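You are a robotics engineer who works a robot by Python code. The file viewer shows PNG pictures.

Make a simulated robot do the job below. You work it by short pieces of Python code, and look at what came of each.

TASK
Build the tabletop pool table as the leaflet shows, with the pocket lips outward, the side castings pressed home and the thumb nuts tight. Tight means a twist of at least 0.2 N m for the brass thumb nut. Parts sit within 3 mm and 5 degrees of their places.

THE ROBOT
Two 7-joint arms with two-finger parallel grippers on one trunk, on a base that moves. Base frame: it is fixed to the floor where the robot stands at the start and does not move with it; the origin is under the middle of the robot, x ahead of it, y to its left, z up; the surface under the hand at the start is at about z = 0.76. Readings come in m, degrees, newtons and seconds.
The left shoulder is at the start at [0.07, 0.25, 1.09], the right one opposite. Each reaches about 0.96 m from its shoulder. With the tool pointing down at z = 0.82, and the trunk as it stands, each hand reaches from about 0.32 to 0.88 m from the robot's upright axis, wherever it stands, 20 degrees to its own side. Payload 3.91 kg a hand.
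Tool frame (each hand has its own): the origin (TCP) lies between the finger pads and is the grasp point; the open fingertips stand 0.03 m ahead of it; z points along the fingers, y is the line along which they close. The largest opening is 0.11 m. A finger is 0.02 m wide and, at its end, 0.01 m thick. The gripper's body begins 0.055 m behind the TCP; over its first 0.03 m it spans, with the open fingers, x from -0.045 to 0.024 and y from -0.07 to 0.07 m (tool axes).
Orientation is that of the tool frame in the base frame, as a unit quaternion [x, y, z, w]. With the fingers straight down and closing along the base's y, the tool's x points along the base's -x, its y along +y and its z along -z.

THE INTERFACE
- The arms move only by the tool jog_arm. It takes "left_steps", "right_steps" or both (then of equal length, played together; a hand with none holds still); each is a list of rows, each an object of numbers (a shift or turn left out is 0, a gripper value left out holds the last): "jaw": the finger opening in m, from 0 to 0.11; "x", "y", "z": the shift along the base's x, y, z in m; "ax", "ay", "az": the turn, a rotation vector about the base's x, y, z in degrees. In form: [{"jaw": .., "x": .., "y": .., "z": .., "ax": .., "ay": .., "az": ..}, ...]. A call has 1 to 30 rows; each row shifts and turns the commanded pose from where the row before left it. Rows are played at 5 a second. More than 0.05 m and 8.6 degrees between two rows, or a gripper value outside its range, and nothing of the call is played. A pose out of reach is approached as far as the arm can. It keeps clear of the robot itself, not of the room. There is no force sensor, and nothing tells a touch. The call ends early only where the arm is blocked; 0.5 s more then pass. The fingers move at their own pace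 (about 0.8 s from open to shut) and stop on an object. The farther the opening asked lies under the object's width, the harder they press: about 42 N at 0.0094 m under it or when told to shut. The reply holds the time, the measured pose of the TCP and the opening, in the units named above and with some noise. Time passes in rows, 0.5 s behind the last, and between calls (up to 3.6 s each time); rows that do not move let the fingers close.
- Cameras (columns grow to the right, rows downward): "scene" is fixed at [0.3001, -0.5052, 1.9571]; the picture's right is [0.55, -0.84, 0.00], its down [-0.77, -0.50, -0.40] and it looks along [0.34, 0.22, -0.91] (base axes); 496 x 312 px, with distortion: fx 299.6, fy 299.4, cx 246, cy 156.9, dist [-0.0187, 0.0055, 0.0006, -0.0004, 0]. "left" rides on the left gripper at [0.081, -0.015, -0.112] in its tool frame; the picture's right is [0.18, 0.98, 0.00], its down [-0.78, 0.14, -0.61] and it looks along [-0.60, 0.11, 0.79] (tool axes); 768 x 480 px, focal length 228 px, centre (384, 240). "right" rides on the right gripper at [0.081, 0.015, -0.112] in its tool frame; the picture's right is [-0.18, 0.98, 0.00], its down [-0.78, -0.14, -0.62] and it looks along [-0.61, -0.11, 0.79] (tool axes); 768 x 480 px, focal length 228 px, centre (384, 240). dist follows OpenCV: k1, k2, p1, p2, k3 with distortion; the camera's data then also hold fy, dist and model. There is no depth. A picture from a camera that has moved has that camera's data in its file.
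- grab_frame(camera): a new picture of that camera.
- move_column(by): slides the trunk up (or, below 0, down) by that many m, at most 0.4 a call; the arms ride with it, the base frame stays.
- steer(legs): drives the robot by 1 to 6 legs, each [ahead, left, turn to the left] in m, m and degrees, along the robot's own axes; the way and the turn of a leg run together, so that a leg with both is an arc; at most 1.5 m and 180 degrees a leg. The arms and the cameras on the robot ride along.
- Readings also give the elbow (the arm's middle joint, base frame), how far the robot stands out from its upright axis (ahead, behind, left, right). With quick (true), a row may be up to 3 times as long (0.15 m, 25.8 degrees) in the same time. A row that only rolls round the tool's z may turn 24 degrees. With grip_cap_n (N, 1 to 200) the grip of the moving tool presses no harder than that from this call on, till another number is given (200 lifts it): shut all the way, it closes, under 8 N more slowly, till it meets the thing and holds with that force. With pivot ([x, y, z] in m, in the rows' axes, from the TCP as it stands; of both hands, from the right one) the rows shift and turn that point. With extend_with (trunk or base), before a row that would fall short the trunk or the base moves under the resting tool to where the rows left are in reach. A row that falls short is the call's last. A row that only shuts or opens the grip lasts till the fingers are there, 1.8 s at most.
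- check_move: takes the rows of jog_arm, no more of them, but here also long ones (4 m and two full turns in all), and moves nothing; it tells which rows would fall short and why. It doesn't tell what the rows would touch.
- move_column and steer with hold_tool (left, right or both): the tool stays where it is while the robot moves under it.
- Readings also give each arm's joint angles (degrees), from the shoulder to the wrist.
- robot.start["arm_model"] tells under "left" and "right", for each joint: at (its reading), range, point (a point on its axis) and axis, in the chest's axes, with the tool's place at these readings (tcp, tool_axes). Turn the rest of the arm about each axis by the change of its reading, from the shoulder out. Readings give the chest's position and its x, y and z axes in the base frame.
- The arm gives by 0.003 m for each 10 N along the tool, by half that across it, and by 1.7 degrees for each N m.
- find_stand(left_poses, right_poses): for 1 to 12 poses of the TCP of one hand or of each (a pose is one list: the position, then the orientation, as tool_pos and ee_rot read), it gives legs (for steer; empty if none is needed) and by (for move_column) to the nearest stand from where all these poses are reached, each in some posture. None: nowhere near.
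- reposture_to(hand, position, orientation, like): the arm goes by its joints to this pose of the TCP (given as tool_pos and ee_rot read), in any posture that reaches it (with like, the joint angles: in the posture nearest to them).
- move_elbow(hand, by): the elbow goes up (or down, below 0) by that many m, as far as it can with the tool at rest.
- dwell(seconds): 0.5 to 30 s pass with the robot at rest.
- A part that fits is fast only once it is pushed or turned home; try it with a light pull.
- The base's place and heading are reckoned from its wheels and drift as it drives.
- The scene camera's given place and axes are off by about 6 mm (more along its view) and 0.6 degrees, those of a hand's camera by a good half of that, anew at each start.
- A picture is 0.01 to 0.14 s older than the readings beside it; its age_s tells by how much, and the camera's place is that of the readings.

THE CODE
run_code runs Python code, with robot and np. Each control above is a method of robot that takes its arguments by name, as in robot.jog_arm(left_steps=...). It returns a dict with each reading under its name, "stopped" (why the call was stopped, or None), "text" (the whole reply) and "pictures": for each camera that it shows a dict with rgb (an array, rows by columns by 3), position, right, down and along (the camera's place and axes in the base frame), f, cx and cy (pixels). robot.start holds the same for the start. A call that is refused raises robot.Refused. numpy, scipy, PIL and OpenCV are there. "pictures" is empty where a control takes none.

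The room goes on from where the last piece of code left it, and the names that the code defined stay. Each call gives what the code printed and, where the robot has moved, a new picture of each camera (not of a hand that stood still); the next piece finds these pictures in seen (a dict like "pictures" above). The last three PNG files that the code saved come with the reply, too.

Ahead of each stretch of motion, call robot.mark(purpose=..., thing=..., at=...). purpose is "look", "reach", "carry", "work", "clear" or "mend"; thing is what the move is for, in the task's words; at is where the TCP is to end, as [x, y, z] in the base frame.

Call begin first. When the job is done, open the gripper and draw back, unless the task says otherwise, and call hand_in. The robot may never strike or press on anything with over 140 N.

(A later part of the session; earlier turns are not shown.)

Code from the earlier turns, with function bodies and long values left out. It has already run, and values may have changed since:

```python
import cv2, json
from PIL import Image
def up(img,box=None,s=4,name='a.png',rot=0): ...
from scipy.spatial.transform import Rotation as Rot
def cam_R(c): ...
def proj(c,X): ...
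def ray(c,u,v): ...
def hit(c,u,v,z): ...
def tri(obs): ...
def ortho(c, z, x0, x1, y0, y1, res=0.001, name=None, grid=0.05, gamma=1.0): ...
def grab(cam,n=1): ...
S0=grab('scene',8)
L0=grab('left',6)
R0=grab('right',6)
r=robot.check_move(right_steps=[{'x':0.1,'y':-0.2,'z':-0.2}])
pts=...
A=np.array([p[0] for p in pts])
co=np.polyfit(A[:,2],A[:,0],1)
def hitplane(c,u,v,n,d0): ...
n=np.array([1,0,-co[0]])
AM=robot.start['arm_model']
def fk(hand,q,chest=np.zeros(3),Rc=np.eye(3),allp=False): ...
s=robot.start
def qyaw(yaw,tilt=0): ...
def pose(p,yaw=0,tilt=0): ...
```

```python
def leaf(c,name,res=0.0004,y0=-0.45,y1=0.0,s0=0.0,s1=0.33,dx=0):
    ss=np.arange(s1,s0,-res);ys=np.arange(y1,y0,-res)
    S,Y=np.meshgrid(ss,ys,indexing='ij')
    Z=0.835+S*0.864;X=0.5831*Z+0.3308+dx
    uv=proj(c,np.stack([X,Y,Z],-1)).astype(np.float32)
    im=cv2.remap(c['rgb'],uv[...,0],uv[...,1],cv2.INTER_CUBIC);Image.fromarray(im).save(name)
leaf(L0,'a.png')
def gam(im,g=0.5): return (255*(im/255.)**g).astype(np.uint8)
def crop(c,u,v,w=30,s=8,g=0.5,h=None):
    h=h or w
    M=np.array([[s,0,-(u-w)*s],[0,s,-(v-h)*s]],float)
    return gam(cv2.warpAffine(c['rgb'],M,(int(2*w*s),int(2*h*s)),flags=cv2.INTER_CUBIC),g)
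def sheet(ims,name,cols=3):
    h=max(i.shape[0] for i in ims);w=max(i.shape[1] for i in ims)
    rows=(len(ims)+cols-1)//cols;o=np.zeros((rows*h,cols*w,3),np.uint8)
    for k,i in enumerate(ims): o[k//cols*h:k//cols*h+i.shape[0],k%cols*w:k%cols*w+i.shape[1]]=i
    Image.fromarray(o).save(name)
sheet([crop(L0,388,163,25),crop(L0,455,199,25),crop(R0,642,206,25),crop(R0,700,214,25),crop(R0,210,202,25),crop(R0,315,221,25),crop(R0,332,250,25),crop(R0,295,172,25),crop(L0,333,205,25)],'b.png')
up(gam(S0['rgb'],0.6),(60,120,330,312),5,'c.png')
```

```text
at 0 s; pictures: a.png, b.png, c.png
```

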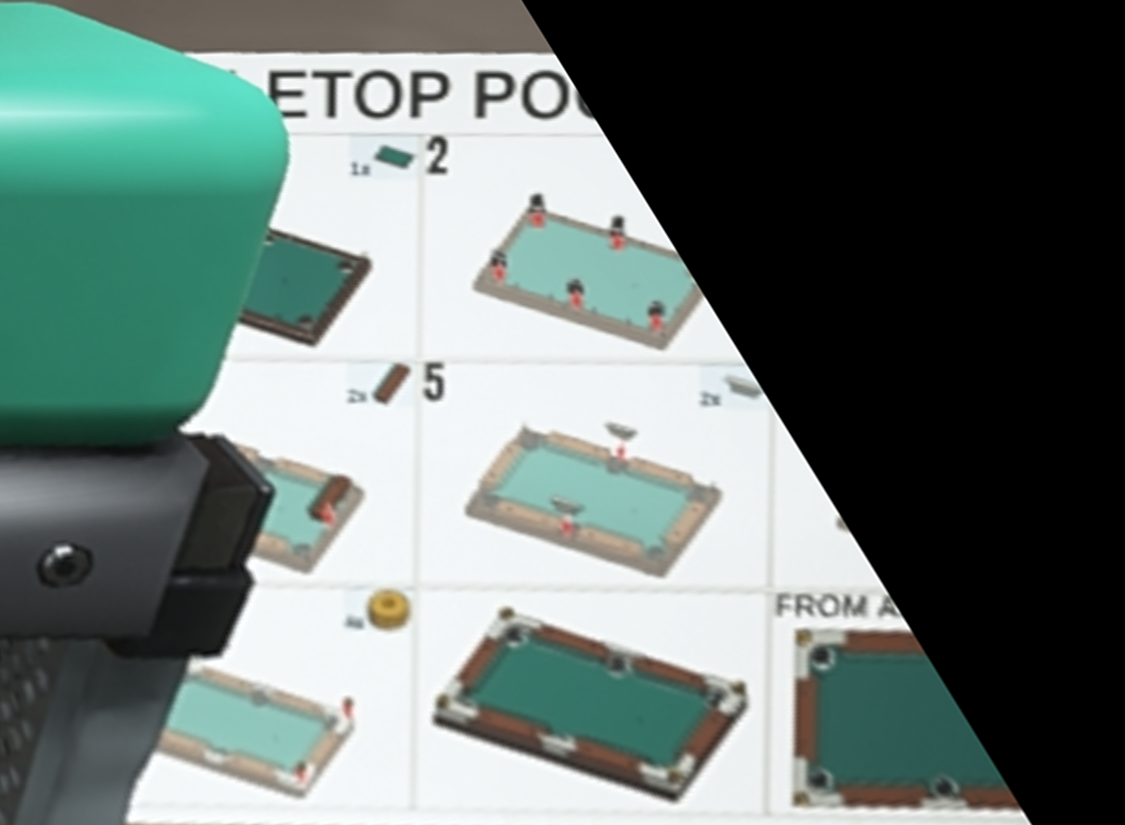

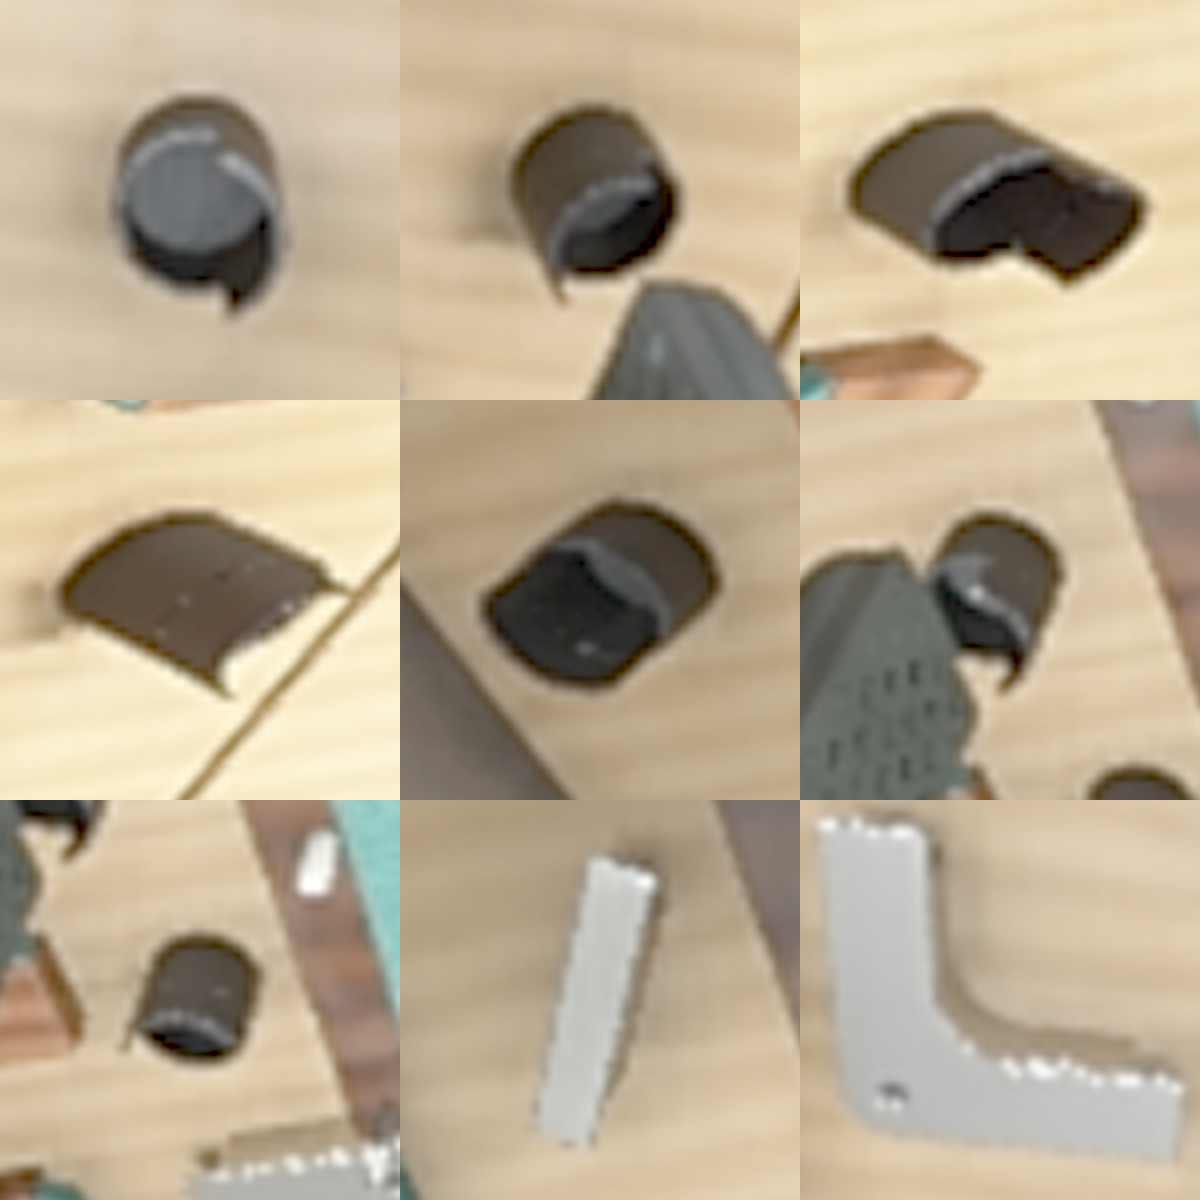

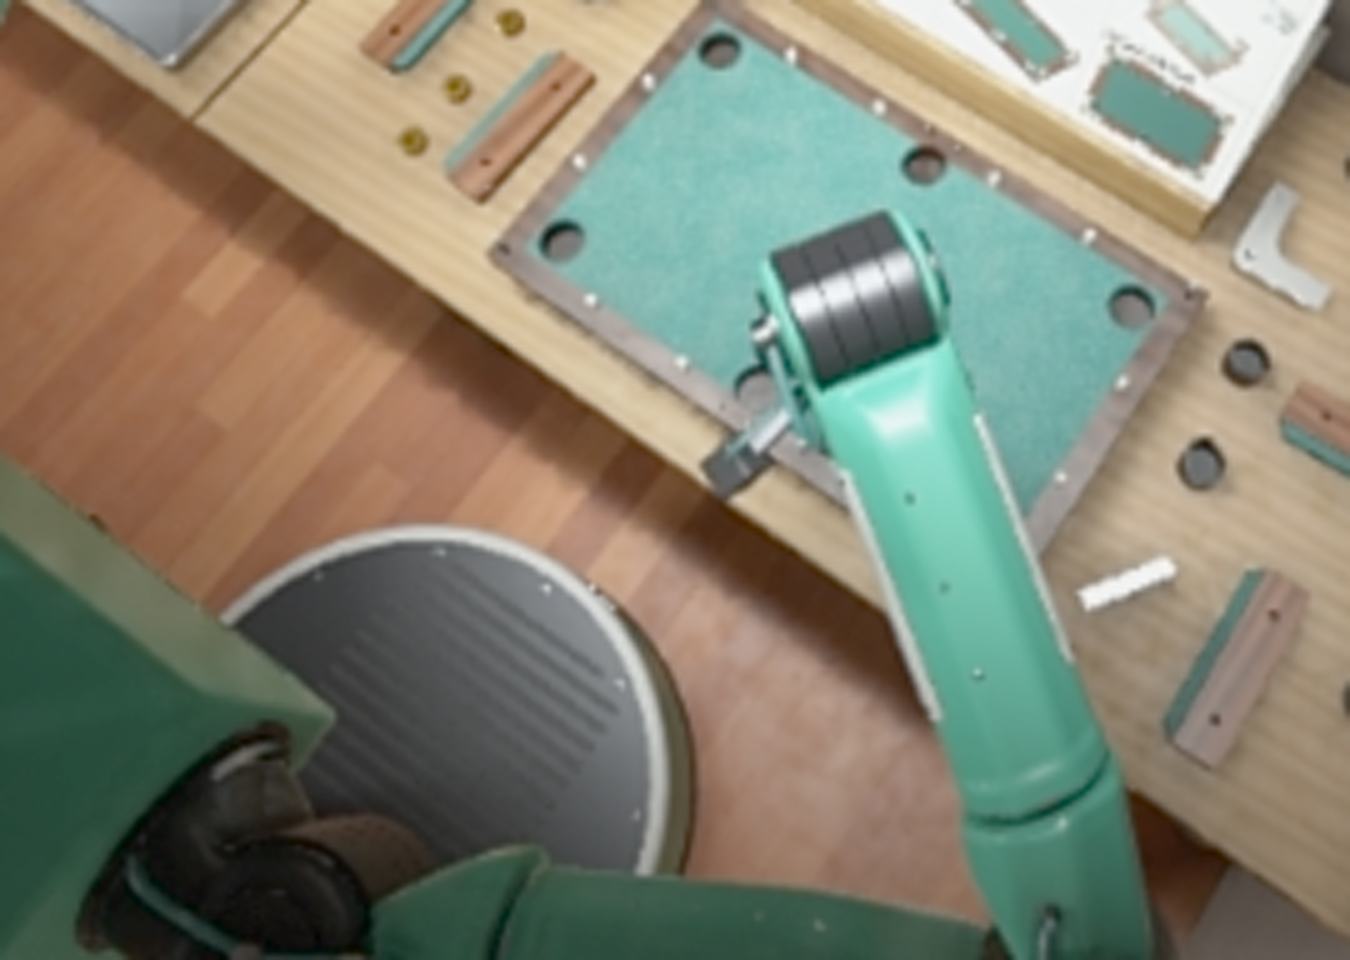

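```python
from scipy.optimize import least_squares, minimize
def raster(c,polys,box,ss=4):
    u0,v0,u1,v1=box
    m=np.zeros(((v1-v0)*ss,(u1-u0)*ss),np.uint8)
    for pl in polys:
        uv=proj(c,pl); p=((uv-[u0,v0]+0.5)*ss-0.5)
        cv2.fillPoly(m,[np.round(p*64).astype(np.int32)],255,cv2.LINE_8,6)
    return cv2.resize(m.astype(np.float32)/255,(u1-u0,v1-v0),interpolation=cv2.INTER_AREA)
def liner_polys(x,y,z,phi,r,h,H,al,t=0.0015):
    def ring(a,rr,zz): return np.stack([x+rr*np.cos(a),y+rr*np.sin(a),np.full_like(a,zz)],-1)
    a=np.linspace(0,2*np.pi,41);P=[ring(a,r,z),ring(a,r,z+h)]
    b,tp=P
    P+= [np.array([b[i],b[i+1],tp[i+1],tp[i]]) for i in range(40)]
    a=np.radians(phi+np.linspace(-al,al,17))
    for rr in (r,r-t):
        b,tp=ring(a,rr,z+h),ring(a,rr,z+H)
        P+= [np.array([b[i],b[i+1],tp[i+1],tp[i]]) for i in range(16)]
    P.append(np.concatenate([ring(a,r,z+H),ring(a[::-1],r-t,z+H)]))
    for k in (0,-1): P.append(np.array([ring(a,r,z+h)[k],ring(a,r,z+H)[k],ring(a,r-t,z+H)[k],ring(a,r-t,z+h)[k]]))
    return P
def darkmask(c,box):
    u0,v0,u1,v1=box; R=c['rgb'][v0:v1,u0:u1,0].astype(float)
    bg=np.percentile(R,75)
    return np.clip((0.85*bg-R)/(0.85*bg-0.4*bg),0,1)
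def fitliner(c,box,x,y,z,dims,phis=range(0,360,30),mask=None):
    D=darkmask(c,box); W=np.ones_like(D) if mask is None else mask
    def f(p): return ((cv2.GaussianBlur(raster(c,liner_polys(p[0]/1e3,p[1]/1e3,z,p[2]*5,*dims),box),(0,0),0.6)-D)*W).ravel()
    out=[]
    for ph in phis:
        r=lsq(f,[x*1e3,y*1e3,ph/5],0.4); out.append((round(r[1],2),np.round(r[0]*[1,1,5],1)))
    out.sort(key=lambda a:a[0]); return out
def lsq(f,p,st,it=15):
    p=np.array(p,float);st=np.broadcast_to(st,p.shape);r=f(p);lam=1e-3
    for k in range(it):
        J=np.stack([(f(p+np.eye(len(p))[i]*st[i])-f(p-np.eye(len(p))[i]*st[i]))/(2*st[i]) for i in range(len(p))],1)
        A=J.T@J;g=J.T@r;ok=False
        for j in range(5):
            d=-np.linalg.solve(A+lam*np.diag(np.diag(A)+1e-9),g);r2=f(p+d)
            if r2@r2<r@r: p=p+d;imp=r@r-r2@r2;r=r2;lam/=3;ok=True;break
            lam=max(lam*10,1e-2)
        if not ok or imp<1e-4*(r@r): break
    return p,float(r@r)
views=[(L0,(368,143,408,185),.722,.16,90),(L0,(438,180,468,218),.762,.292,-120),(R0,(618,190,666,222),.72,.165,90),(R0,(677,198,720,230),.76,.295,-120),(R0,(192,184,230,220),.55,-.715,-70)]
def f(p):
    o=[]
    for i,(c,box,*_) in enumerate(views):
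        q=p[4+3*i:7+3*i]
        o.append((cv2.GaussianBlur(raster(c,liner_polys(q[0]/1e3,q[1]/1e3,0.76,q[2]*5,p[0]/1e3,p[1]/1e3,p[2]/1e3,p[3]*5),box),(0,0),0.6)-darkmask(c,box)).ravel())
    return np.concatenate(o)
p0=[17,28,42,15]+sum([[v[2]*1e3,v[3]*1e3,v[4]/5] for v in views],[])
p,e=lsq(f,p0,0.4,40);print(p[:4]*[1,1,1,5],e);print(p[4:].reshape(-1,3)*[1,1,5])
def drawpolys(c,polys,u,v,w=25,s=8,g=0.5,closed=True,h=None):
    h=h or w
    im=crop(c,u,v,w,s,g,h)
    for pl in polys:
        uv=(proj(c,pl)-[u-w,v-h])*s
        cv2.polylines(im,[np.round(uv*16).astype(np.int32)],closed,(255,0,0),1,cv2.LINE_AA,4)
    return im
def liner_lines(x,y,z,phi,r,h,H,al):
    P=liner_polys(x,y,z,phi,r,h,H,al);return P[:2]+P[-3:]
sheet([drawpolys(c,liner_lines(p[4+3*i]/1e3,p[5+3*i]/1e3,.76,p[6+3*i]*5,p[0]/1e3,p[1]/1e3,p[2]/1e3,p[3]*5),(b[0]+b[2])/2,(b[1]+b[3])/2) for i,(c,b,*_) in enumerate(views)],'a.png')
```

```text
[17.84492488 25.14549373 41.54859393 72.36053946] 201.7091286557183
[[ 720.16728557  160.01287301  103.62816067]
 [ 765.16737592  297.60808914 -137.87399305]
 [ 723.99737083  169.96421041  103.75363884]
 [ 769.4285978   311.10420606 -107.45988009]
 [ 551.48401143 -718.46596472  -64.68243128]]
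at 0 s; pictures: a.png
```

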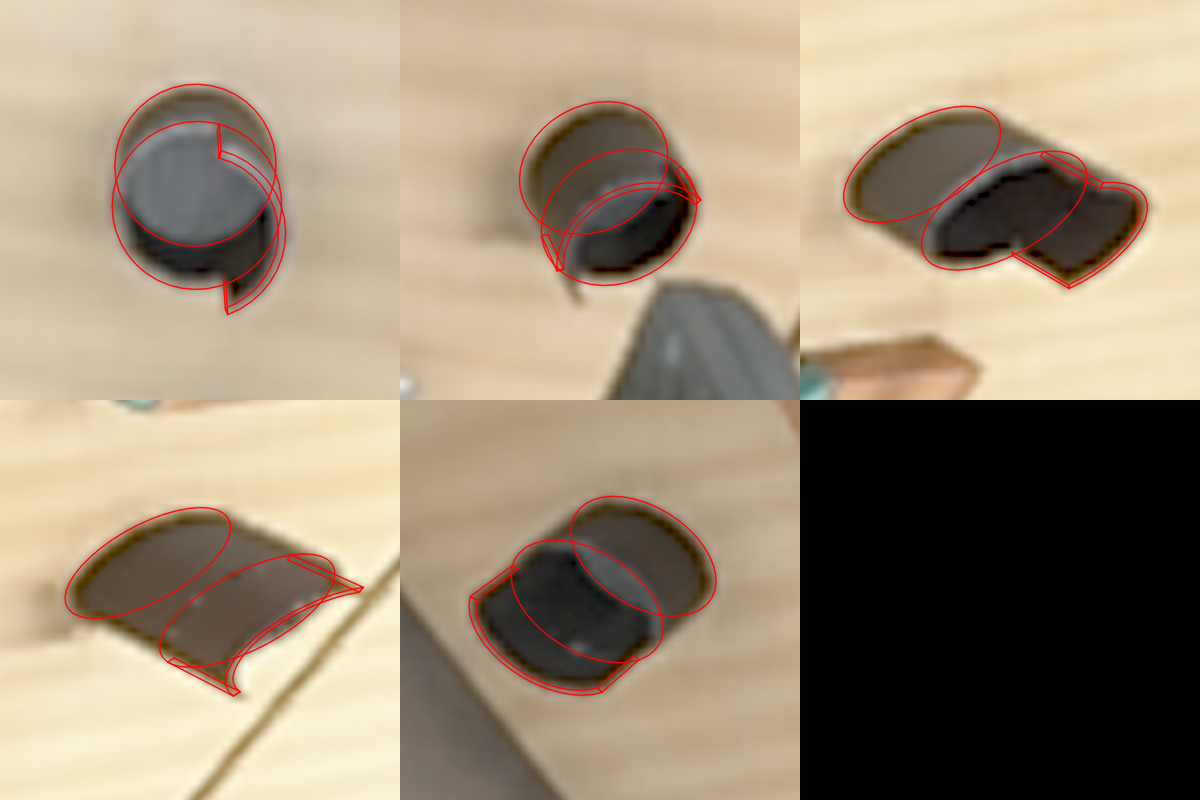

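```python
def ik(hand,p,R,chest,sw,q0=None):
    # sw: elbow swivel deg, 0=down, 90=outward, 180=up
    lo,hi=np.array(AM[hand]['range']).T; sg=1 if hand=='left' else -1
    p=np.array(p,float);Rm=R.as_matrix()
    def f(q):
        t,T,P,A=fk(hand,q,chest,np.eye(3),True)
        return np.r_[(t-p)*10,Rot.from_matrix(T@Rm.T).as_rotvec()*2,np.radians((swivel(hand,P[1],P[3],P[5])-sw+180)%360-180)*0.3]
    q0=np.array(q0 if q0 is not None else [40,30,-30,80,40,-80,20],float)
    r=least_squares(f,np.clip(q0,lo+1,hi-1),bounds=(lo,hi))
    t,T,P,A=fk(hand,r.x,chest,np.eye(3),True)
    return np.round(r.x,1),round(np.linalg.norm(t-p)*1e3,1),round(np.degrees(np.linalg.norm(r.fun[3:6])/2),1),np.round(P[3],3),round(swivel(hand,P[1],P[3],P[5]))
def swivel(hand,S,E,W):
    sg=1 if hand=='left' else -1
    a=(W-S)/np.linalg.norm(W-S);dn=np.array([0,0,-1.]);dn=dn-a*(a@dn);dn/=np.linalg.norm(dn);out=np.cross(a,dn)*sg
    return np.degrees(np.arctan2((E-S)@out,(E-S)@dn))
ch=np.array([0.004,0,1.09])
for sw in (40,60,80): print(sw,ik('right',[0.60,-0.45,1.0],qyaw(0),ch,sw))
ch=np.array([0.184,-0.05,1.24])
for p,yaw in [([0.55,-0.718,0.81],0),([0.48,-0.44,0.85],0),([0.48,-0.3,0.84],90),([0.48,-0.2,0.84],90),([0.95,-0.52,0.81],0),([0.88,-0.61,0.80],0),([0.81,-0.7,0.80],0),([0.75,-0.3,0.84],90)]:
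    for sw in (20,45,70,130): print(p,sw,ik('right',p,qyaw(yaw),ch,sw))
print(hit(S0,126,263,1.15),hit(S0,126,263,1.25))
```

```text
40 (array([  71.3,   57.8,  -48.1,   89.7,   79.2, -115. ,   25.8]), np.float64(0.7), np.float64(0.7), array([ 0.288, -0.58 ,  1.032]), 64)
60 (array([  72.3,   57.9,  -49.5,   89.5,   79.7, -115. ,   25.9]), np.float64(0.1), np.float64(0.1), array([ 0.288, -0.58 ,  1.036]), 65)
80 (array([  91. ,   62.6,  -77.1,   89.4,   90.5, -104. ,   27. ]), np.float64(0.0), np.float64(0.0), array([ 0.271, -0.595,  1.1  ]), 80)
[0.55, -0.718, 0.81] 20 (array([   2. ,   26.7,   41.8,   90.9,   19.3, -110.1,  -38.8]), np.float64(0.0), np.float64(0.0), array([ 0.278, -0.491,  0.891]), 20)
[0.55, -0.718, 0.81] 45 (array([ -10.1,   40.6,   30.2,   90.9,   40.7, -100.8,  -22.3]), np.float64(0.0), np.float64(0.0), array([ 0.216, -0.567,  0.945]), 45)
[0.55, -0.718, 0.81] 70 (array([-21. ,  56.1,  20.2,  90.9,  58.5, -86.8, -10.3]), np.float64(0.0), np.float64(0.0), array([ 0.19 , -0.635,  1.031]), 70)
[0.55, -0.718, 0.81] 130 (array([-36.3,  96.4,  -9.6,  90.9,  96.6, -44.3,  -0.3]), np.float64(0.0), np.float64(0.0), array([ 0.29 , -0.697,  1.263]), 130)
[0.48, -0.44, 0.85] 20 (array([ -21.1,   23.4,   16.9,  134.5,   30.6, -115. ,    5.6]), np.float64(1.4), np.float64(0.7), array([ 0.137, -0.464,  0.893]), 35)
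[0.48, -0.44, 0.85] 45 (array([ -23.2,   32.2,   13.3,  134.4,   37.3, -110.7,   14.5]), np.float64(0.0), np.float64(0.0), array([ 0.136, -0.516,  0.924]), 45)
[0.48, -0.44, 0.85] 70 (array([-27.9,  54. ,   4.9, 134.4,  49.1, -94.3,  32.1]), np.float64(0.0), np.float64(0.0), array([ 0.159, -0.624,  1.025]), 70)
[0.48, -0.44, 0.85] 130 (array([ 103.5,   84.7, -147. ,  134.3,   57.5,  -59.6,   58. ]), np.float64(0.9), np.float64(0.1), array([ 0.3  , -0.696,  1.236]), 115)
[0.48, -0.3, 0.84] 20 (array([ -14.2,   26. ,  -13.3,  138.5,   23.4, -115. ,  -59. ]), np.float64(1.2), np.float64(0.6), array([ 0.181, -0.47 ,  0.885]), 29)
[0.48, -0.3, 0.84] 45 (array([  -8.3,   39.4,  -23.3,  138.4,   33.4, -108.7,  -44.3]), np.float64(0.0), np.float64(0.0), array([ 0.224, -0.547,  0.927]), 45)
[0.48, -0.3, 0.84] 70 (array([ 11.8,  57.6, -49.8, 138.3,  44. , -93.5, -25.3]), np.float64(0.0), np.float64(0.0), array([ 0.31 , -0.629,  1.022]), 70)
[0.48, -0.3, 0.84] 130 (array([  96.3,   48.4, -147. ,  138.3,   48.7,  -54.5,   11.4]), np.float64(0.1), np.float64(0.0), array([ 0.524, -0.591,  1.255]), 124)
[0.48, -0.2, 0.84] 20 (array([   2.3,   28.7,  -41.2,  136. ,   25.7, -115. ,  -34. ]), np.float64(1.2), np.float64(0.6), array([ 0.28 , -0.48 ,  0.885]), 31)
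[0.48, -0.2, 0.84] 45 (array([  13.9,   37. ,  -53.9,  135.8,   34.9, -109.1,  -21.2]), np.float64(0.0), np.float64(0.0), array([ 0.341, -0.527,  0.925]), 45)
[0.48, -0.2, 0.84] 70 (array([ 41.5,  45.2, -83.8, 135.8,  46.1, -93.4,  -2.7]), np.float64(0.0), np.float64(0.0), array([ 0.448, -0.569,  1.022]), 70)
[0.48, -0.2, 0.84] 130 (array([  98.8,   20.2, -146.7,  135.9,   51.4,  -48.7,   36.2]), np.float64(0.0), np.float64(0.0), array([ 0.627, -0.427,  1.284]), 130)
[0.95, -0.52, 0.81] 20 (array([ 71.3,  13.8, 100.6,   6. , -94. , -71.3, -20.8]), np.float64(1.0), np.float64(0.3), array([ 0.613, -0.414,  1.116]), 20)
[0.95, -0.52, 0.81] 45 (array([ 71.3,  13.8, 100.6,   6. , -94. , -71.3, -20.8]), np.float64(1.0), np.float64(0.3), array([ 0.613, -0.414,  1.116]), 45)
[0.95, -0.52, 0.81] 70 (array([ 71.3,  13.8, 100.6,   6. , -94. , -71.3, -20.8]), np.float64(1.0), np.float64(0.3), array([ 0.613, -0.414,  1.116]), 70)
[0.95, -0.52, 0.81] 130 (array([  73.3,   18.2, -147. ,    6. ,  151.4,  -68.8,  -16. ]), np.float64(1.0), np.float64(0.3), array([ 0.613, -0.414,  1.116]), 130)
[0.88, -0.61, 0.8] 20 (array([ 49.5,  26.5,  -2.4,  35.1,  18.8, -87.6, -20.1]), np.float64(0.0), np.float64(0.0), array([ 0.536, -0.477,  1.025]), 20)
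[0.88, -0.61, 0.8] 45 (array([ 51.6,  33.5, -27.5,  35.1,  42.1, -83.6, -13.4]), np.float64(0.0), np.float64(0.0), array([ 0.527, -0.512,  1.046]), 45)
[0.88, -0.61, 0.8] 70 (array([ 57.5,  38.9, -54.9,  35.1,  65.1, -77.4,  -8.7]), np.float64(0.0), np.float64(0.0), array([ 0.528, -0.538,  1.079]), 70)
[0.88, -0.61, 0.8] 130 (array([  78.9,   38.7, -126.3,   35.1,  123.1,  -59.4,  -10.1]), np.float64(0.0), np.float64(0.0), array([ 0.564, -0.537,  1.169]), 130)
[0.81, -0.7, 0.8] 20 (array([ 41.5,  33. ,   7.1,  42. ,  18.7, -90.6, -28.3]), np.float64(0.0), np.float64(0.0), array([ 0.487, -0.519,  1.005]), 20)
[0.81, -0.7, 0.8] 45 (array([ 42.4,  41.5, -17. ,  42. ,  41.8, -86. , -20.3]), np.float64(0.0), np.float64(0.0), array([ 0.469, -0.56 ,  1.031]), 45)
[0.81, -0.7, 0.8] 70 (array([ 48.7,  48.8, -44.9,  42. ,  64.3, -78.6, -14.7]), np.float64(0.0), np.float64(0.0), array([ 0.465, -0.591,  1.072]), 70)
[0.81, -0.7, 0.8] 130 (array([  79.5,   50.5, -125.6,   42. ,  121.1,  -57.2,  -15.8]), np.float64(0.0), np.float64(0.0), array([ 0.51 , -0.598,  1.182]), 130)
[0.75, -0.3, 0.84] 20 (array([  22.8,   14.2,  -14.1,   96.5,   20.4, -115. ,  -73.1]), np.float64(0.0), np.float64(0.0), array([ 0.42 , -0.393,  0.891]), 20)
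[0.75, -0.3, 0.84] 45 (array([  30.7,   30.5,  -34.7,   96.5,   42.4, -104.9,  -55.7]), np.float64(0.0), np.float64(0.0), array([ 0.444, -0.493,  0.949]), 45)
[0.75, -0.3, 0.84] 70 (array([ 47.4,  42.5, -62.2,  96.5,  60. , -89.8, -43.6]), np.float64(0.0), np.float64(0.0), array([ 0.483, -0.556,  1.041]), 70)
[0.75, -0.3, 0.84] 130 (array([ 100.5,   33.5, -140.3,   96.5,   96.1,  -45.2,  -33.6]), np.float64(0.0), np.float64(0.0), array([ 0.587, -0.509,  1.289]), 130)
[ 0.1832239  -0.21531436  1.15      ] [ 0.19770489 -0.2512313   1.25      ]
at 0 s; pictures: none, as the robot has not moved
```

```python
LOG=[];ST={}
def upd(r,show=True):
    ST.update({k:v for k,v in r.items() if k not in('pictures','text')})
    if r.get('stopped'): print('STOPPED:',r['stopped'])
    if show: status()
    return r
def cur(hand): return np.array(ST[hand+'_tool_pos'],float),Rot.from_quat(ST[hand+'_ee_rot'])
def yawtilt(R):
    M=(R*Rot.from_quat([0,1,0,0]).inv()).as_euler('ZYX',degrees=True); return np.round([M[0],-M[1],M[2]],2)
def status():
    for h in('left','right'):
        p,R=cur(h);print(h,p,yawtilt(R),'gap',ST[h+'_finger_gap'],'q',ST[h+'_joint angles'],'elb',ST[h+'_elbow'])
    print('t',ST['time_s'],'chest',ST['chest position'],'base',ST['robot x, y, heading'],'out',ST['stands out'])
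upd(robot.start,False)
robot.mark(purpose='reach',thing='pocket liner',at=[0.58,-0.47,1.0])
r=upd(robot.move_column(by=0.15,hold_tool='both'))
q=ik('right',[0.58,-0.47,1.0],qyaw(0),np.array(ST['chest position']),55);print(q)
r=upd(robot.reposture_to(hand='right',position=[0.58,-0.47,1.0],orientation=list(qyaw(0).as_quat()),like=[float(a) for a in q[0]]));print(r['text'])
```

```text
left [0.6683 0.1466 1.0522] [0.11 0.   0.11] gap 0.1101 q [76.5, 27.4, -67.7, 83.2, 75.7, -104.1, 51.7] elb [0.4253, 0.4193, 1.1574]
right [ 0.469  -0.3378  1.0926] [ 0.   -0.11  0.11] gap 0.1099 q [82.7, 68.9, -73.5, 122.3, -87.1, 99.5, -126.7] elb [0.2321, -0.6163, 1.2229]
t 2.9 chest [0.0036, -0.0001, 1.2383] base [-0.0028, -0.0022, -0.2] out [0.723, 0.29, 0.501, 0.695]
(array([  40.2,   52.5,  -23.9,   93.2,   61.5, -111.8,   18.2]), np.float64(0.0), np.float64(0.0), array([ 0.245, -0.562,  1.061]), 55)
left [0.6683 0.1464 1.0526] [0.11 0.   0.11] gap 0.1101 q [76.4, 27.4, -67.8, 83.3, 75.6, -103.9, 51.8] elb [0.4259, 0.421, 1.1629]
right [ 0.579  -0.4697  1.0011] [-0.   -0.11 -0.11] gap 0.1099 q [40.6, 54.0, -25.2, 94.4, 63.0, -111.1, 19.5] elb [0.2414, -0.5675, 1.0683]
t 9.1 chest [0.0054, -0.0026, 1.2417] base [-0.0028, -0.0022, -0.2] out [0.723, 0.29, 0.501, 0.652]
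time_s: 9.1
left_tool_pos: [0.6683, 0.1464, 1.0526]
left_ee_rot: [-0.001, 1.0, 0.001, 0.0]
left_finger_gap: 0.1101
left_joint angles: [76.4, 27.4, -67.8, 83.3, 75.6, -103.9, 51.8]
left_elbow: [0.4259, 0.421, 1.1629]
right_tool_pos: [0.579, -0.4697, 1.0011]
right_ee_rot: [0.0, 1.0, -0.001, -0.001]
right_finger_gap: 0.1099
right_joint angles: [40.6, 54.0, -25.2, 94.4, 63.0, -111.1, 19.5]
right_elbow: [0.2414, -0.5675, 1.0683]
trunk travel left (down, up): [-0.675, 0.265]
robot x, y, heading: [-0.0028, -0.0022, -0.2]
stands out: [0.723, 0.29, 0.501, 0.652]
chest position: [0.0054, -0.0026, 1.2417]
chest axes: [[1.0, 0.0, -0.0041], [0.0, 1.0, 0.001], [0.0041, -0.001, 1.0]]
at 9 s; pictures: scene, right
```

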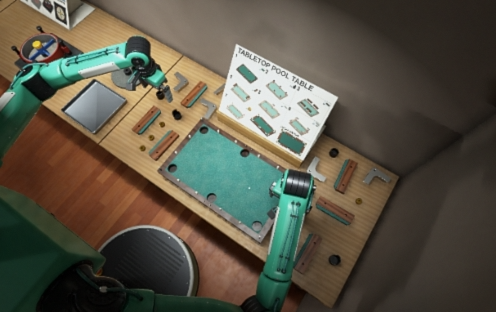

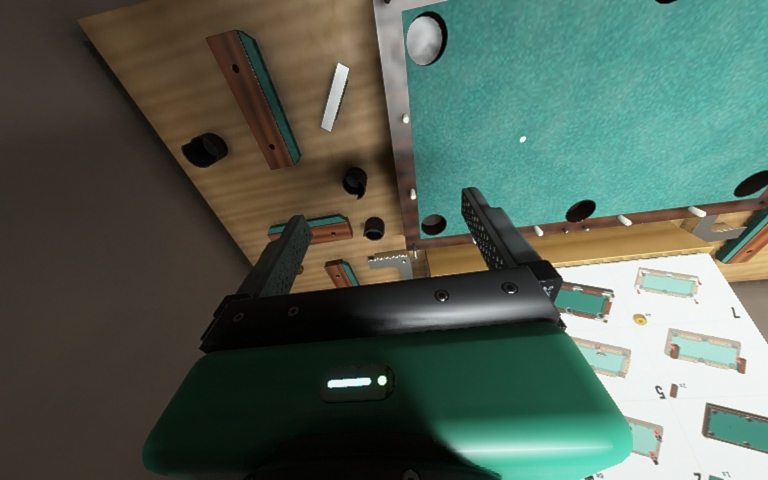

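```python
PICS={}
def snap(cam,name,n=4):
    c=grab(cam,n); c['cam']=cam
    if cam!='scene': c['tool']=cur(cam); c['gap']=ST[cam+'_finger_gap']; c['q']=ST[cam+'_joint angles']
    PICS[name]=c; return c
for nm,c,h in(('R0',R0,'right'),('L0',L0,'left')):
    c['cam']=h;c['tool']=(np.array(robot.start[h+'_tool_pos']),Rot.from_quat(robot.start[h+'_ee_rot']));c['gap']=0.11;PICS[nm]=c
R1=snap('right','R1',6);S1=snap('scene','S1',8)
cs=[robot.grab_frame(camera='right')['pictures']['right'] for i in range(4)]
for c in cs: print(c['position'],c['along'],c['age_s'])
r=upd(robot.steer(legs=[[0.17,-0.05,0]],hold_tool='both'))
```

```text
[ 0.5003 -0.4561  1.113 ] [ 0.6047 -0.1101 -0.7887] 0.033
[ 0.5003 -0.4561  1.113 ] [ 0.6047 -0.1101 -0.7887] 0.033
[ 0.5003 -0.4561  1.113 ] [ 0.6047 -0.1101 -0.7887] 0.033
[ 0.5003 -0.4561  1.113 ] [ 0.6047 -0.1101 -0.7887] 0.033
left [0.668  0.1435 1.0551] [-0.34 -0.11 -0.  ] gap 0.1101 q [69.4, 45.3, -63.8, 118.8, 82.3, -106.5, 69.1] elb [0.5205, 0.4699, 1.1445]
right [ 0.5771 -0.4715  1.0006] [-0.34 -0.11 -0.11] gap 0.1099 q [8.9, 69.3, -5.7, 127.2, 75.5, -105.2, 38.0] elb [0.2779, -0.6751, 1.1015]
t 13.1 chest [0.1733, -0.0512, 1.2386] base [0.1711, -0.0495, -0.2] out [0.548, 0.29, 0.601, 0.71]
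at 13 s; pictures: scene, right
```

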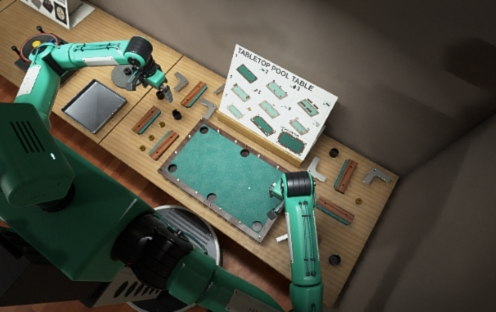

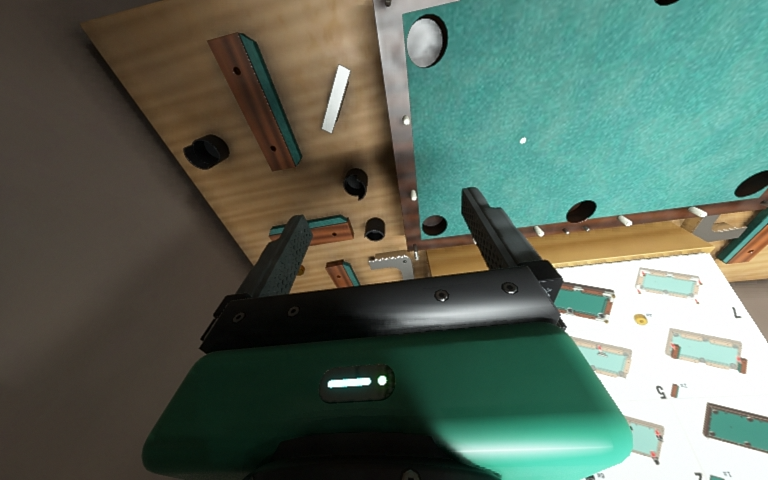

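```python
R2=snap('right','R2',6);L1=snap('left','L1',6);S2=snap('scene','S2',8)
for nm in PICS:
    c=PICS[nm]
    if c['cam']!='scene':
        p,R=c['tool'];print(nm,R.inv().apply(c['position']-p).round(4),(R.inv().as_matrix()@cam_R(c).T).T.round(4).tolist())
from scipy.ndimage import map_coordinates, gaussian_filter
CAL={'left':np.zeros(6),'right':np.zeros(6),'scene':np.zeros(6)}
def cc(c,d=None,e=None):
    """camera with mount correction d (rot rad in cam frame, shift m in cam frame)"""
    d=CAL[c['cam']] if d is None else d
    if e is not None: d=d+e
    M=cam_R(c);U,_,Vt=np.linalg.svd(M);M=U@Vt
    o=dict(c);M2=Rot.from_rotvec(d[:3]).as_matrix().T@M
    o['position']=np.asarray(c['position'])+d[3:]@M;o['right'],o['down'],o['along']=M2;return o
def green(c):
    im=c['rgb'].astype(float); return im[...,1]-im[...,0]
def find_edges(c,F,X,Xin,rad=4,thr=12,pol=1):
    """X: model pts, Xin: pts nudged to the side where F is high. returns uv,normal,ok"""
    uv=proj(c,X[0]);t=proj(c,X[1])-uv;t/=np.linalg.norm(t,axis=1)[:,None]+1e-12
    n=np.stack([-t[:,1],t[:,0]],1);sg=np.sign(((proj(c,Xin)-uv)*n).sum(1));n*=sg[:,None]
    s=np.arange(-rad-1.5,rad+1.51,0.25)
    pr=0
    for k in(-0.7,0,0.7):
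        Q=uv[:,None]+n[:,None]*s[None,:,None]+t[:,None]*k
        pr=pr+map_coordinates(F,[Q[...,1],Q[...,0]],order=1,mode='nearest')/3
    g=gaussian_filter(pr,(0,2.5),order=(0,1),mode='nearest')*4
    g=g*pol if pol else abs(g)
    i=np.argmax(g[:,6:-6],1)+6;k=np.arange(len(i));a,b,d=g[k,i-1],g[k,i],g[k,i+1]
    off=s[i]+0.25*np.clip(0.5*(a-d)/np.minimum(a-2*b+d,-1e-9),-1,1)
    H,W=F.shape[:2];dep=(X[0]-c['position'])@c['along']
    ok=(b>thr)&(i>6)&(i<len(s)-7)&(uv[:,0]>3)&(uv[:,0]<W-4)&(uv[:,1]>3)&(uv[:,1]<H-4)&(dep>0.02)
    return uv+n*off[:,None],n,ok,b
# bed model: b=[cx,cy,z,yaw,a(x half),b(y half),px,py,sx,r]
BED=np.array([0.615,-0.21,0.80,np.radians(-0.8),0.133,0.238,0.110,0.215,0.122,0.019])
def b2w(P,B=None):
    B=BED if B is None else B
    P=np.asarray(P,float);c,s=np.cos(B[3]),np.sin(B[3])
    return np.stack([B[0]+c*P[...,0]-s*P[...,1],B[1]+s*P[...,0]+c*P[...,1],B[2]+P[...,2]],-1)
def w2b(P,B=None):
    B=BED if B is None else B
    P=np.asarray(P,float)-B[:3];c,s=np.cos(B[3]),np.sin(B[3])
    return np.stack([c*P[...,0]+s*P[...,1],-s*P[...,0]+c*P[...,1],P[...,2]],-1)
def pockets(B): return [(sx*B[6],sy*B[7]) for sx in(1,-1) for sy in(1,-1)]+[(B[8],0),(-B[8],0)]
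def bedcurves(B):
    P=[];T=[];N=[];K=[]
    for sg in(1,-1):
        for t in np.linspace(-0.97,0.97,60):
            if abs(t)>0.1: P.append([sg*B[4],t*B[5],0]);T.append([0,1,0]);N.append([-sg,0,0]);K.append(6 if sg>0 else 7)
        for t in np.linspace(-0.95,0.95,36): P.append([t*B[4],sg*B[5],0]);T.append([1,0,0]);N.append([0,-sg,0]);K.append(8 if sg>0 else 9)
    for k,(x,y) in enumerate(pockets(B)):
        for a in np.linspace(0,2*np.pi,28,endpoint=False):
            if k>=4 and np.cos(a)*np.sign(x)>0.3: continue
            P.append([x+B[9]*np.cos(a),y+B[9]*np.sin(a),0]);T.append([-np.sin(a),np.cos(a),0]);N.append([np.cos(a),np.sin(a),0]);K.append(k)
    return np.array(P),np.array(T,float),np.array(N,float),np.array(K)
def showpts(c,X,name,s=2,box=None,col=(255,0,0),g=0.8):
    u0,v0,u1,v1=box or (0,0,c['rgb'].shape[1],c['rgb'].shape[0])
    im=crop(c,(u0+u1)/2,(v0+v1)/2,(u1-u0)/2,s,g,(v1-v0)/2)
    uv=proj(c,X) if X.shape[-1]==3 else X
    for q in (uv-[u0,v0])*s:
        if abs(q).max()<1e4: cv2.circle(im,tuple(int(a) for a in np.round(q*16)),20,col,-1,cv2.LINE_AA,4)
    if name: Image.fromarray(im).save(name)
    return im
obs={'fl':[(R0,569.5,226),(L0,272.7,144.8),(R1,752,183)],'fm':[(R0,463.2,242.3),(L0,113,120),(R1,581,210)],'fr':[(R0,367,251),(R1,433.5,224)],'nr':[(R0,340.3,153.3),(R1,426.5,38.5)],'spot':[(R0,410.8,201.8),(R1,522.5,139.5)]}
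for k,o in obs.items(): print(k,tri(o))
print('railD hole',tri([(R0,230.3,156.8),(R1,235.5,68)]),'bench corner',tri([(R0,132,129),(R1,78,19.5)]))
```

```text
R0 [ 0.0792  0.0163 -0.112 ] [[-0.1775, 0.9841, 0.0], [-0.7741, -0.1397, -0.6174], [-0.6076, -0.1098, 0.7866]]
L0 [ 0.0809 -0.0167 -0.1135] [[0.176, 0.9844, 0.0008], [-0.7773, 0.1396, -0.6135], [-0.6039, 0.1074, 0.7897]]
R1 [ 0.0789  0.0134 -0.1118] [[-0.1778, 0.9841, -0.0013], [-0.7751, -0.1409, -0.616], [-0.6063, -0.1085, 0.7877]]
R2 [ 0.0815  0.0158 -0.1104] [[-0.1799, 0.9837, -0.0018], [-0.7748, -0.1428, -0.616], [-0.606, -0.1095, 0.7878]]
L1 [ 0.0828 -0.0158 -0.1118] [[0.1787, 0.9839, -0.0022], [-0.7752, 0.1394, -0.6161], [-0.6059, 0.1117, 0.7877]]
fl (array([ 0.70574904, -0.0073099 ,  0.8332597 ]), [array([-0.3, -0.3]), array([-0.2,  1.2]), array([ 1.2, -1. ])])
fm (array([ 0.71105522, -0.21150222,  0.83222843]), [array([ 0. , -0.5]), array([-0.4,  1.2]), array([ 0.2, -0.6])])
fr (array([ 0.70440264, -0.41673007,  0.82590409]), [array([-0.2, -0.3]), array([0.2, 0.5])])
nr (array([ 0.49114029, -0.41306165,  0.82800555]), [array([-0.8, -0.6]), array([1.1, 1.3])])
spot (array([ 0.59938367, -0.30929001,  0.82971529]), [array([-0.1, -0.1]), array([0.1, 0. ])])
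railD hole (array([ 0.47517635, -0.62733794,  0.77864264]), [array([-0.9, -0.2]), array([1.3, 0.5])]) bench corner (array([ 0.40297875, -0.78399017,  0.76173264]), [array([-0.9,  0.1]), array([1.5, 0.2])])
at 13 s; pictures: none, as the robot has not moved
```

```python
def orth(M):
    U,_,Vt=np.linalg.svd(np.array(M,float));return U@Vt
NOM={'right':(np.array([0.081,0.015,-0.112]),orth([[-0.1785,0.984,0],[-0.7752,-0.1406,-0.6158],[-0.606,-0.1099,0.7879]])),
     'left':(np.array([0.081,-0.015,-0.112]),orth([[0.1785,0.984,0],[-0.7752,0.1406,-0.6158],[-0.606,0.1099,0.7879]]))}
def mount(hand,d=None):
    d=CAL[hand] if d is None else d
    p,M=NOM[hand]; return p+d[3:],M@Rot.from_rotvec(d[:3]).as_matrix().T
def cc(c,d=None,e=None,toolframe=False):
    o=dict(c)
    if c['cam']=='scene':
        d=CAL['scene'] if d is None else d
        o['position']=c['position']+d[3:];o['right'],o['down'],o['along']=cam_R(c)@Rot.from_rotvec(d[:3]).as_matrix().T;return o
    pm,M=mount(c['cam'],d);p,R=c['tool']
    if e is None: e=c.get('e')
    if e is not None: p=p+e[3:];R=Rot.from_rotvec(e[:3])*R
    if toolframe: p=np.zeros(3);R=Rot.identity()
    o['position']=p+R.apply(pm);o['right'],o['down'],o['along']=M@R.as_matrix().T;o['tp']=(p,R);o['cx']=383.5;o['cy']=239.5;return o
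BED[:4]=[0.598,-0.21,0.83,np.radians(-0.8)];BED[4:]=[0.13,0.228,0.107,0.204,0.115,0.0185]
def bed_obs(c,rad=4,thr=7,mask=None,keep=None):
    k=cc(c);P,T,N,K=bedcurves(BED);F=green(c)
    uv,n,ok,b=find_edges(k,F,(b2w(P),b2w(P+T*1e-4)),b2w(P+N*1e-3),rad,thr)
    ins=uv+n*2.5;out=uv-n*2.5
    Fi=map_coordinates(F,[ins[:,1],ins[:,0]],order=1,mode='nearest');Fo=map_coordinates(F,[out[:,1],out[:,0]],order=1,mode='nearest')
    ok&=(Fi>20)&(Fo<15)
    if c['cam']!='scene':
        m=gripmask(c);ok&=map_coordinates(m,[uv[:,1],uv[:,0]],order=0,mode='nearest')==0
    if keep is not None: ok&=np.isin(K,keep)
    if mask is not None: ok&=~mask(uv)
    c['bo']=(np.nonzero(ok)[0],uv[ok],n[ok]);return ok.sum()
def gripmask(c):
    k=cc(c,toolframe=True);g=c['gap']/2;m=np.zeros((480,768),np.uint8)
    bx=[((-0.013,0.013),(sg*(g-0.002),sg*(g+0.016)),(-0.06,0.032)) for sg in(1,-1)]+[((-0.013,0.013),(sg*(g-0.002),sg*(g+0.024)),(-0.06,0.0)) for sg in(1,-1)]+[((-0.045,0.026),(-0.078,0.078),(-0.085,-0.053)),((-0.045,0.026),(-0.1,0.1),(-0.12,-0.075))]
    for b in bx:
        V=np.array([[x,y,z] for x in b[0] for y in b[1] for z in b[2]]);cv2.fillConvexPoly(m,cv2.convexHull(proj(k,V).astype(np.int32)),1)
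    return m
PRE=['R0','L0','R1']
SHIFT=np.zeros(3)
def bundle(names,sp=0.0003,sr=0.08,verbose=True,extra=None):
    global BED,SHIFT
    n=len(names)
    def unpack(x): return x[:10],{'left':x[10:16],'right':x[16:22]},x[22:25],x[25:].reshape(n,6)
    def f(x,det=False):
        B,C,sh,E=unpack(x);P=bedcurves(B)[0];o=[]
        for i,nm in enumerate(names):
            c=PICS[nm];k=cc(c,C[c['cam']],E[i]);Bi=B.copy()
            if nm in PRE: Bi[[0,1,3]]+=sh
            idx,uv,nn=c['bo'];r=((proj(k,b2w(P[idx],Bi))-uv)*nn).sum(1)
            o.append(r if det else np.sign(r)*np.sqrt(2*0.09*(np.sqrt(1+r*r/0.09)-1))/0.5)
        if det: return o
        for h in C: o+=[C[h][:3]/np.radians(0.4),C[h][3:]/0.003]
        o+=[sh/[0.004,0.004,0.007],(E/([np.radians(sr)]*3+[sp]*3)).ravel()]
        if extra: o+=extra(B,C,E)
        return np.concatenate(o)
    x0=np.r_[BED,CAL['left'],CAL['right'],SHIFT,np.concatenate([PICS[nm].get('e',np.zeros(6)) for nm in names])]
    r=least_squares(f,x0,x_scale=0.001,method='lm')
    B,C,sh,E=unpack(r.x);BED=B.copy();SHIFT=sh.copy();CAL.update({h:C[h].copy() for h in C})
    sd=np.sqrt(np.diag(np.linalg.inv(r.jac.T@r.jac)))
    for i,nm in enumerate(names): PICS[nm]['e']=E[i].copy()
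    if verbose:
        np.set_printoptions(suppress=True,linewidth=160)
        print('BED',(BED*1e3).round(1),'yaw',np.degrees(BED[3]).round(2),'sd',(sd[:10]*1e3).round(1))
        for j,h in enumerate(C): print(h,np.degrees(C[h][:3]).round(2),(C[h][3:]*1e3).round(1),'sd',np.degrees(sd[10+6*j:13+6*j]).round(2),(sd[13+6*j:16+6*j]*1e3).round(1))
        print('shift',(sh*1e3).round(1))
        for nm,o,e in zip(names,f(r.x,True),E): print(nm,len(o),'mad %.2f'%np.median(abs(o)),np.degrees(e[:3]).round(2),(e[3:]*1e3).round(2))
names=['R0','L0','R1','R2','L1']
for rad in(7,4,2):
    for nm in names: bed_obs(PICS[nm],rad)
    bundle(names,verbose=rad==2)
for nm,fn in(('R0','a.png'),('R2','b.png'),('L1','c.png')):
    c=PICS[nm];c2=cc(c);c2['rgb']=(c['rgb']*(1-0.4*gripmask(c)[...,None])).astype(np.uint8);showpts(c2,c['bo'][1],fn)
```

```text
BED [ 598.1 -212.   832.9  -15.   127.   224.4  104.1  203.6  113.1   18.2] yaw -0.86 sd [2.3 2.2 2.4 2.6 0.4 0.6 0.3 0.6 0.3 0.1]
left [ 0.18  0.05 -0.22] [ 1.8 -2.1 -0.8] sd [0.19 0.23 0.16] [2.3 2.3 2.3]
right [ 0.36  0.   -0.22] [-1.8  2.1  0.8] sd [0.06 0.1  0.15] [2.3 2.3 2.3]
shift [-0.   1.4  2.2]
R0 270 mad 0.16 [ 0.03  0.01 -0.05] [0.12 0.07 0.18]
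L0 110 mad 0.10 [-0.14  0.05 -0.1 ] [-0.23 -0.16  0.18]
R1 167 mad 0.16 [-0.04 -0.02  0.01] [ 0.12  0.08 -0.29]
R2 170 mad 0.19 [-0.01  0.02  0.04] [-0.22 -0.13  0.1 ]
L1 108 mad 0.09 [ 0.13 -0.05  0.11] [ 0.22  0.14 -0.17]
at 13 s; pictures: a.png, b.png, c.png
```

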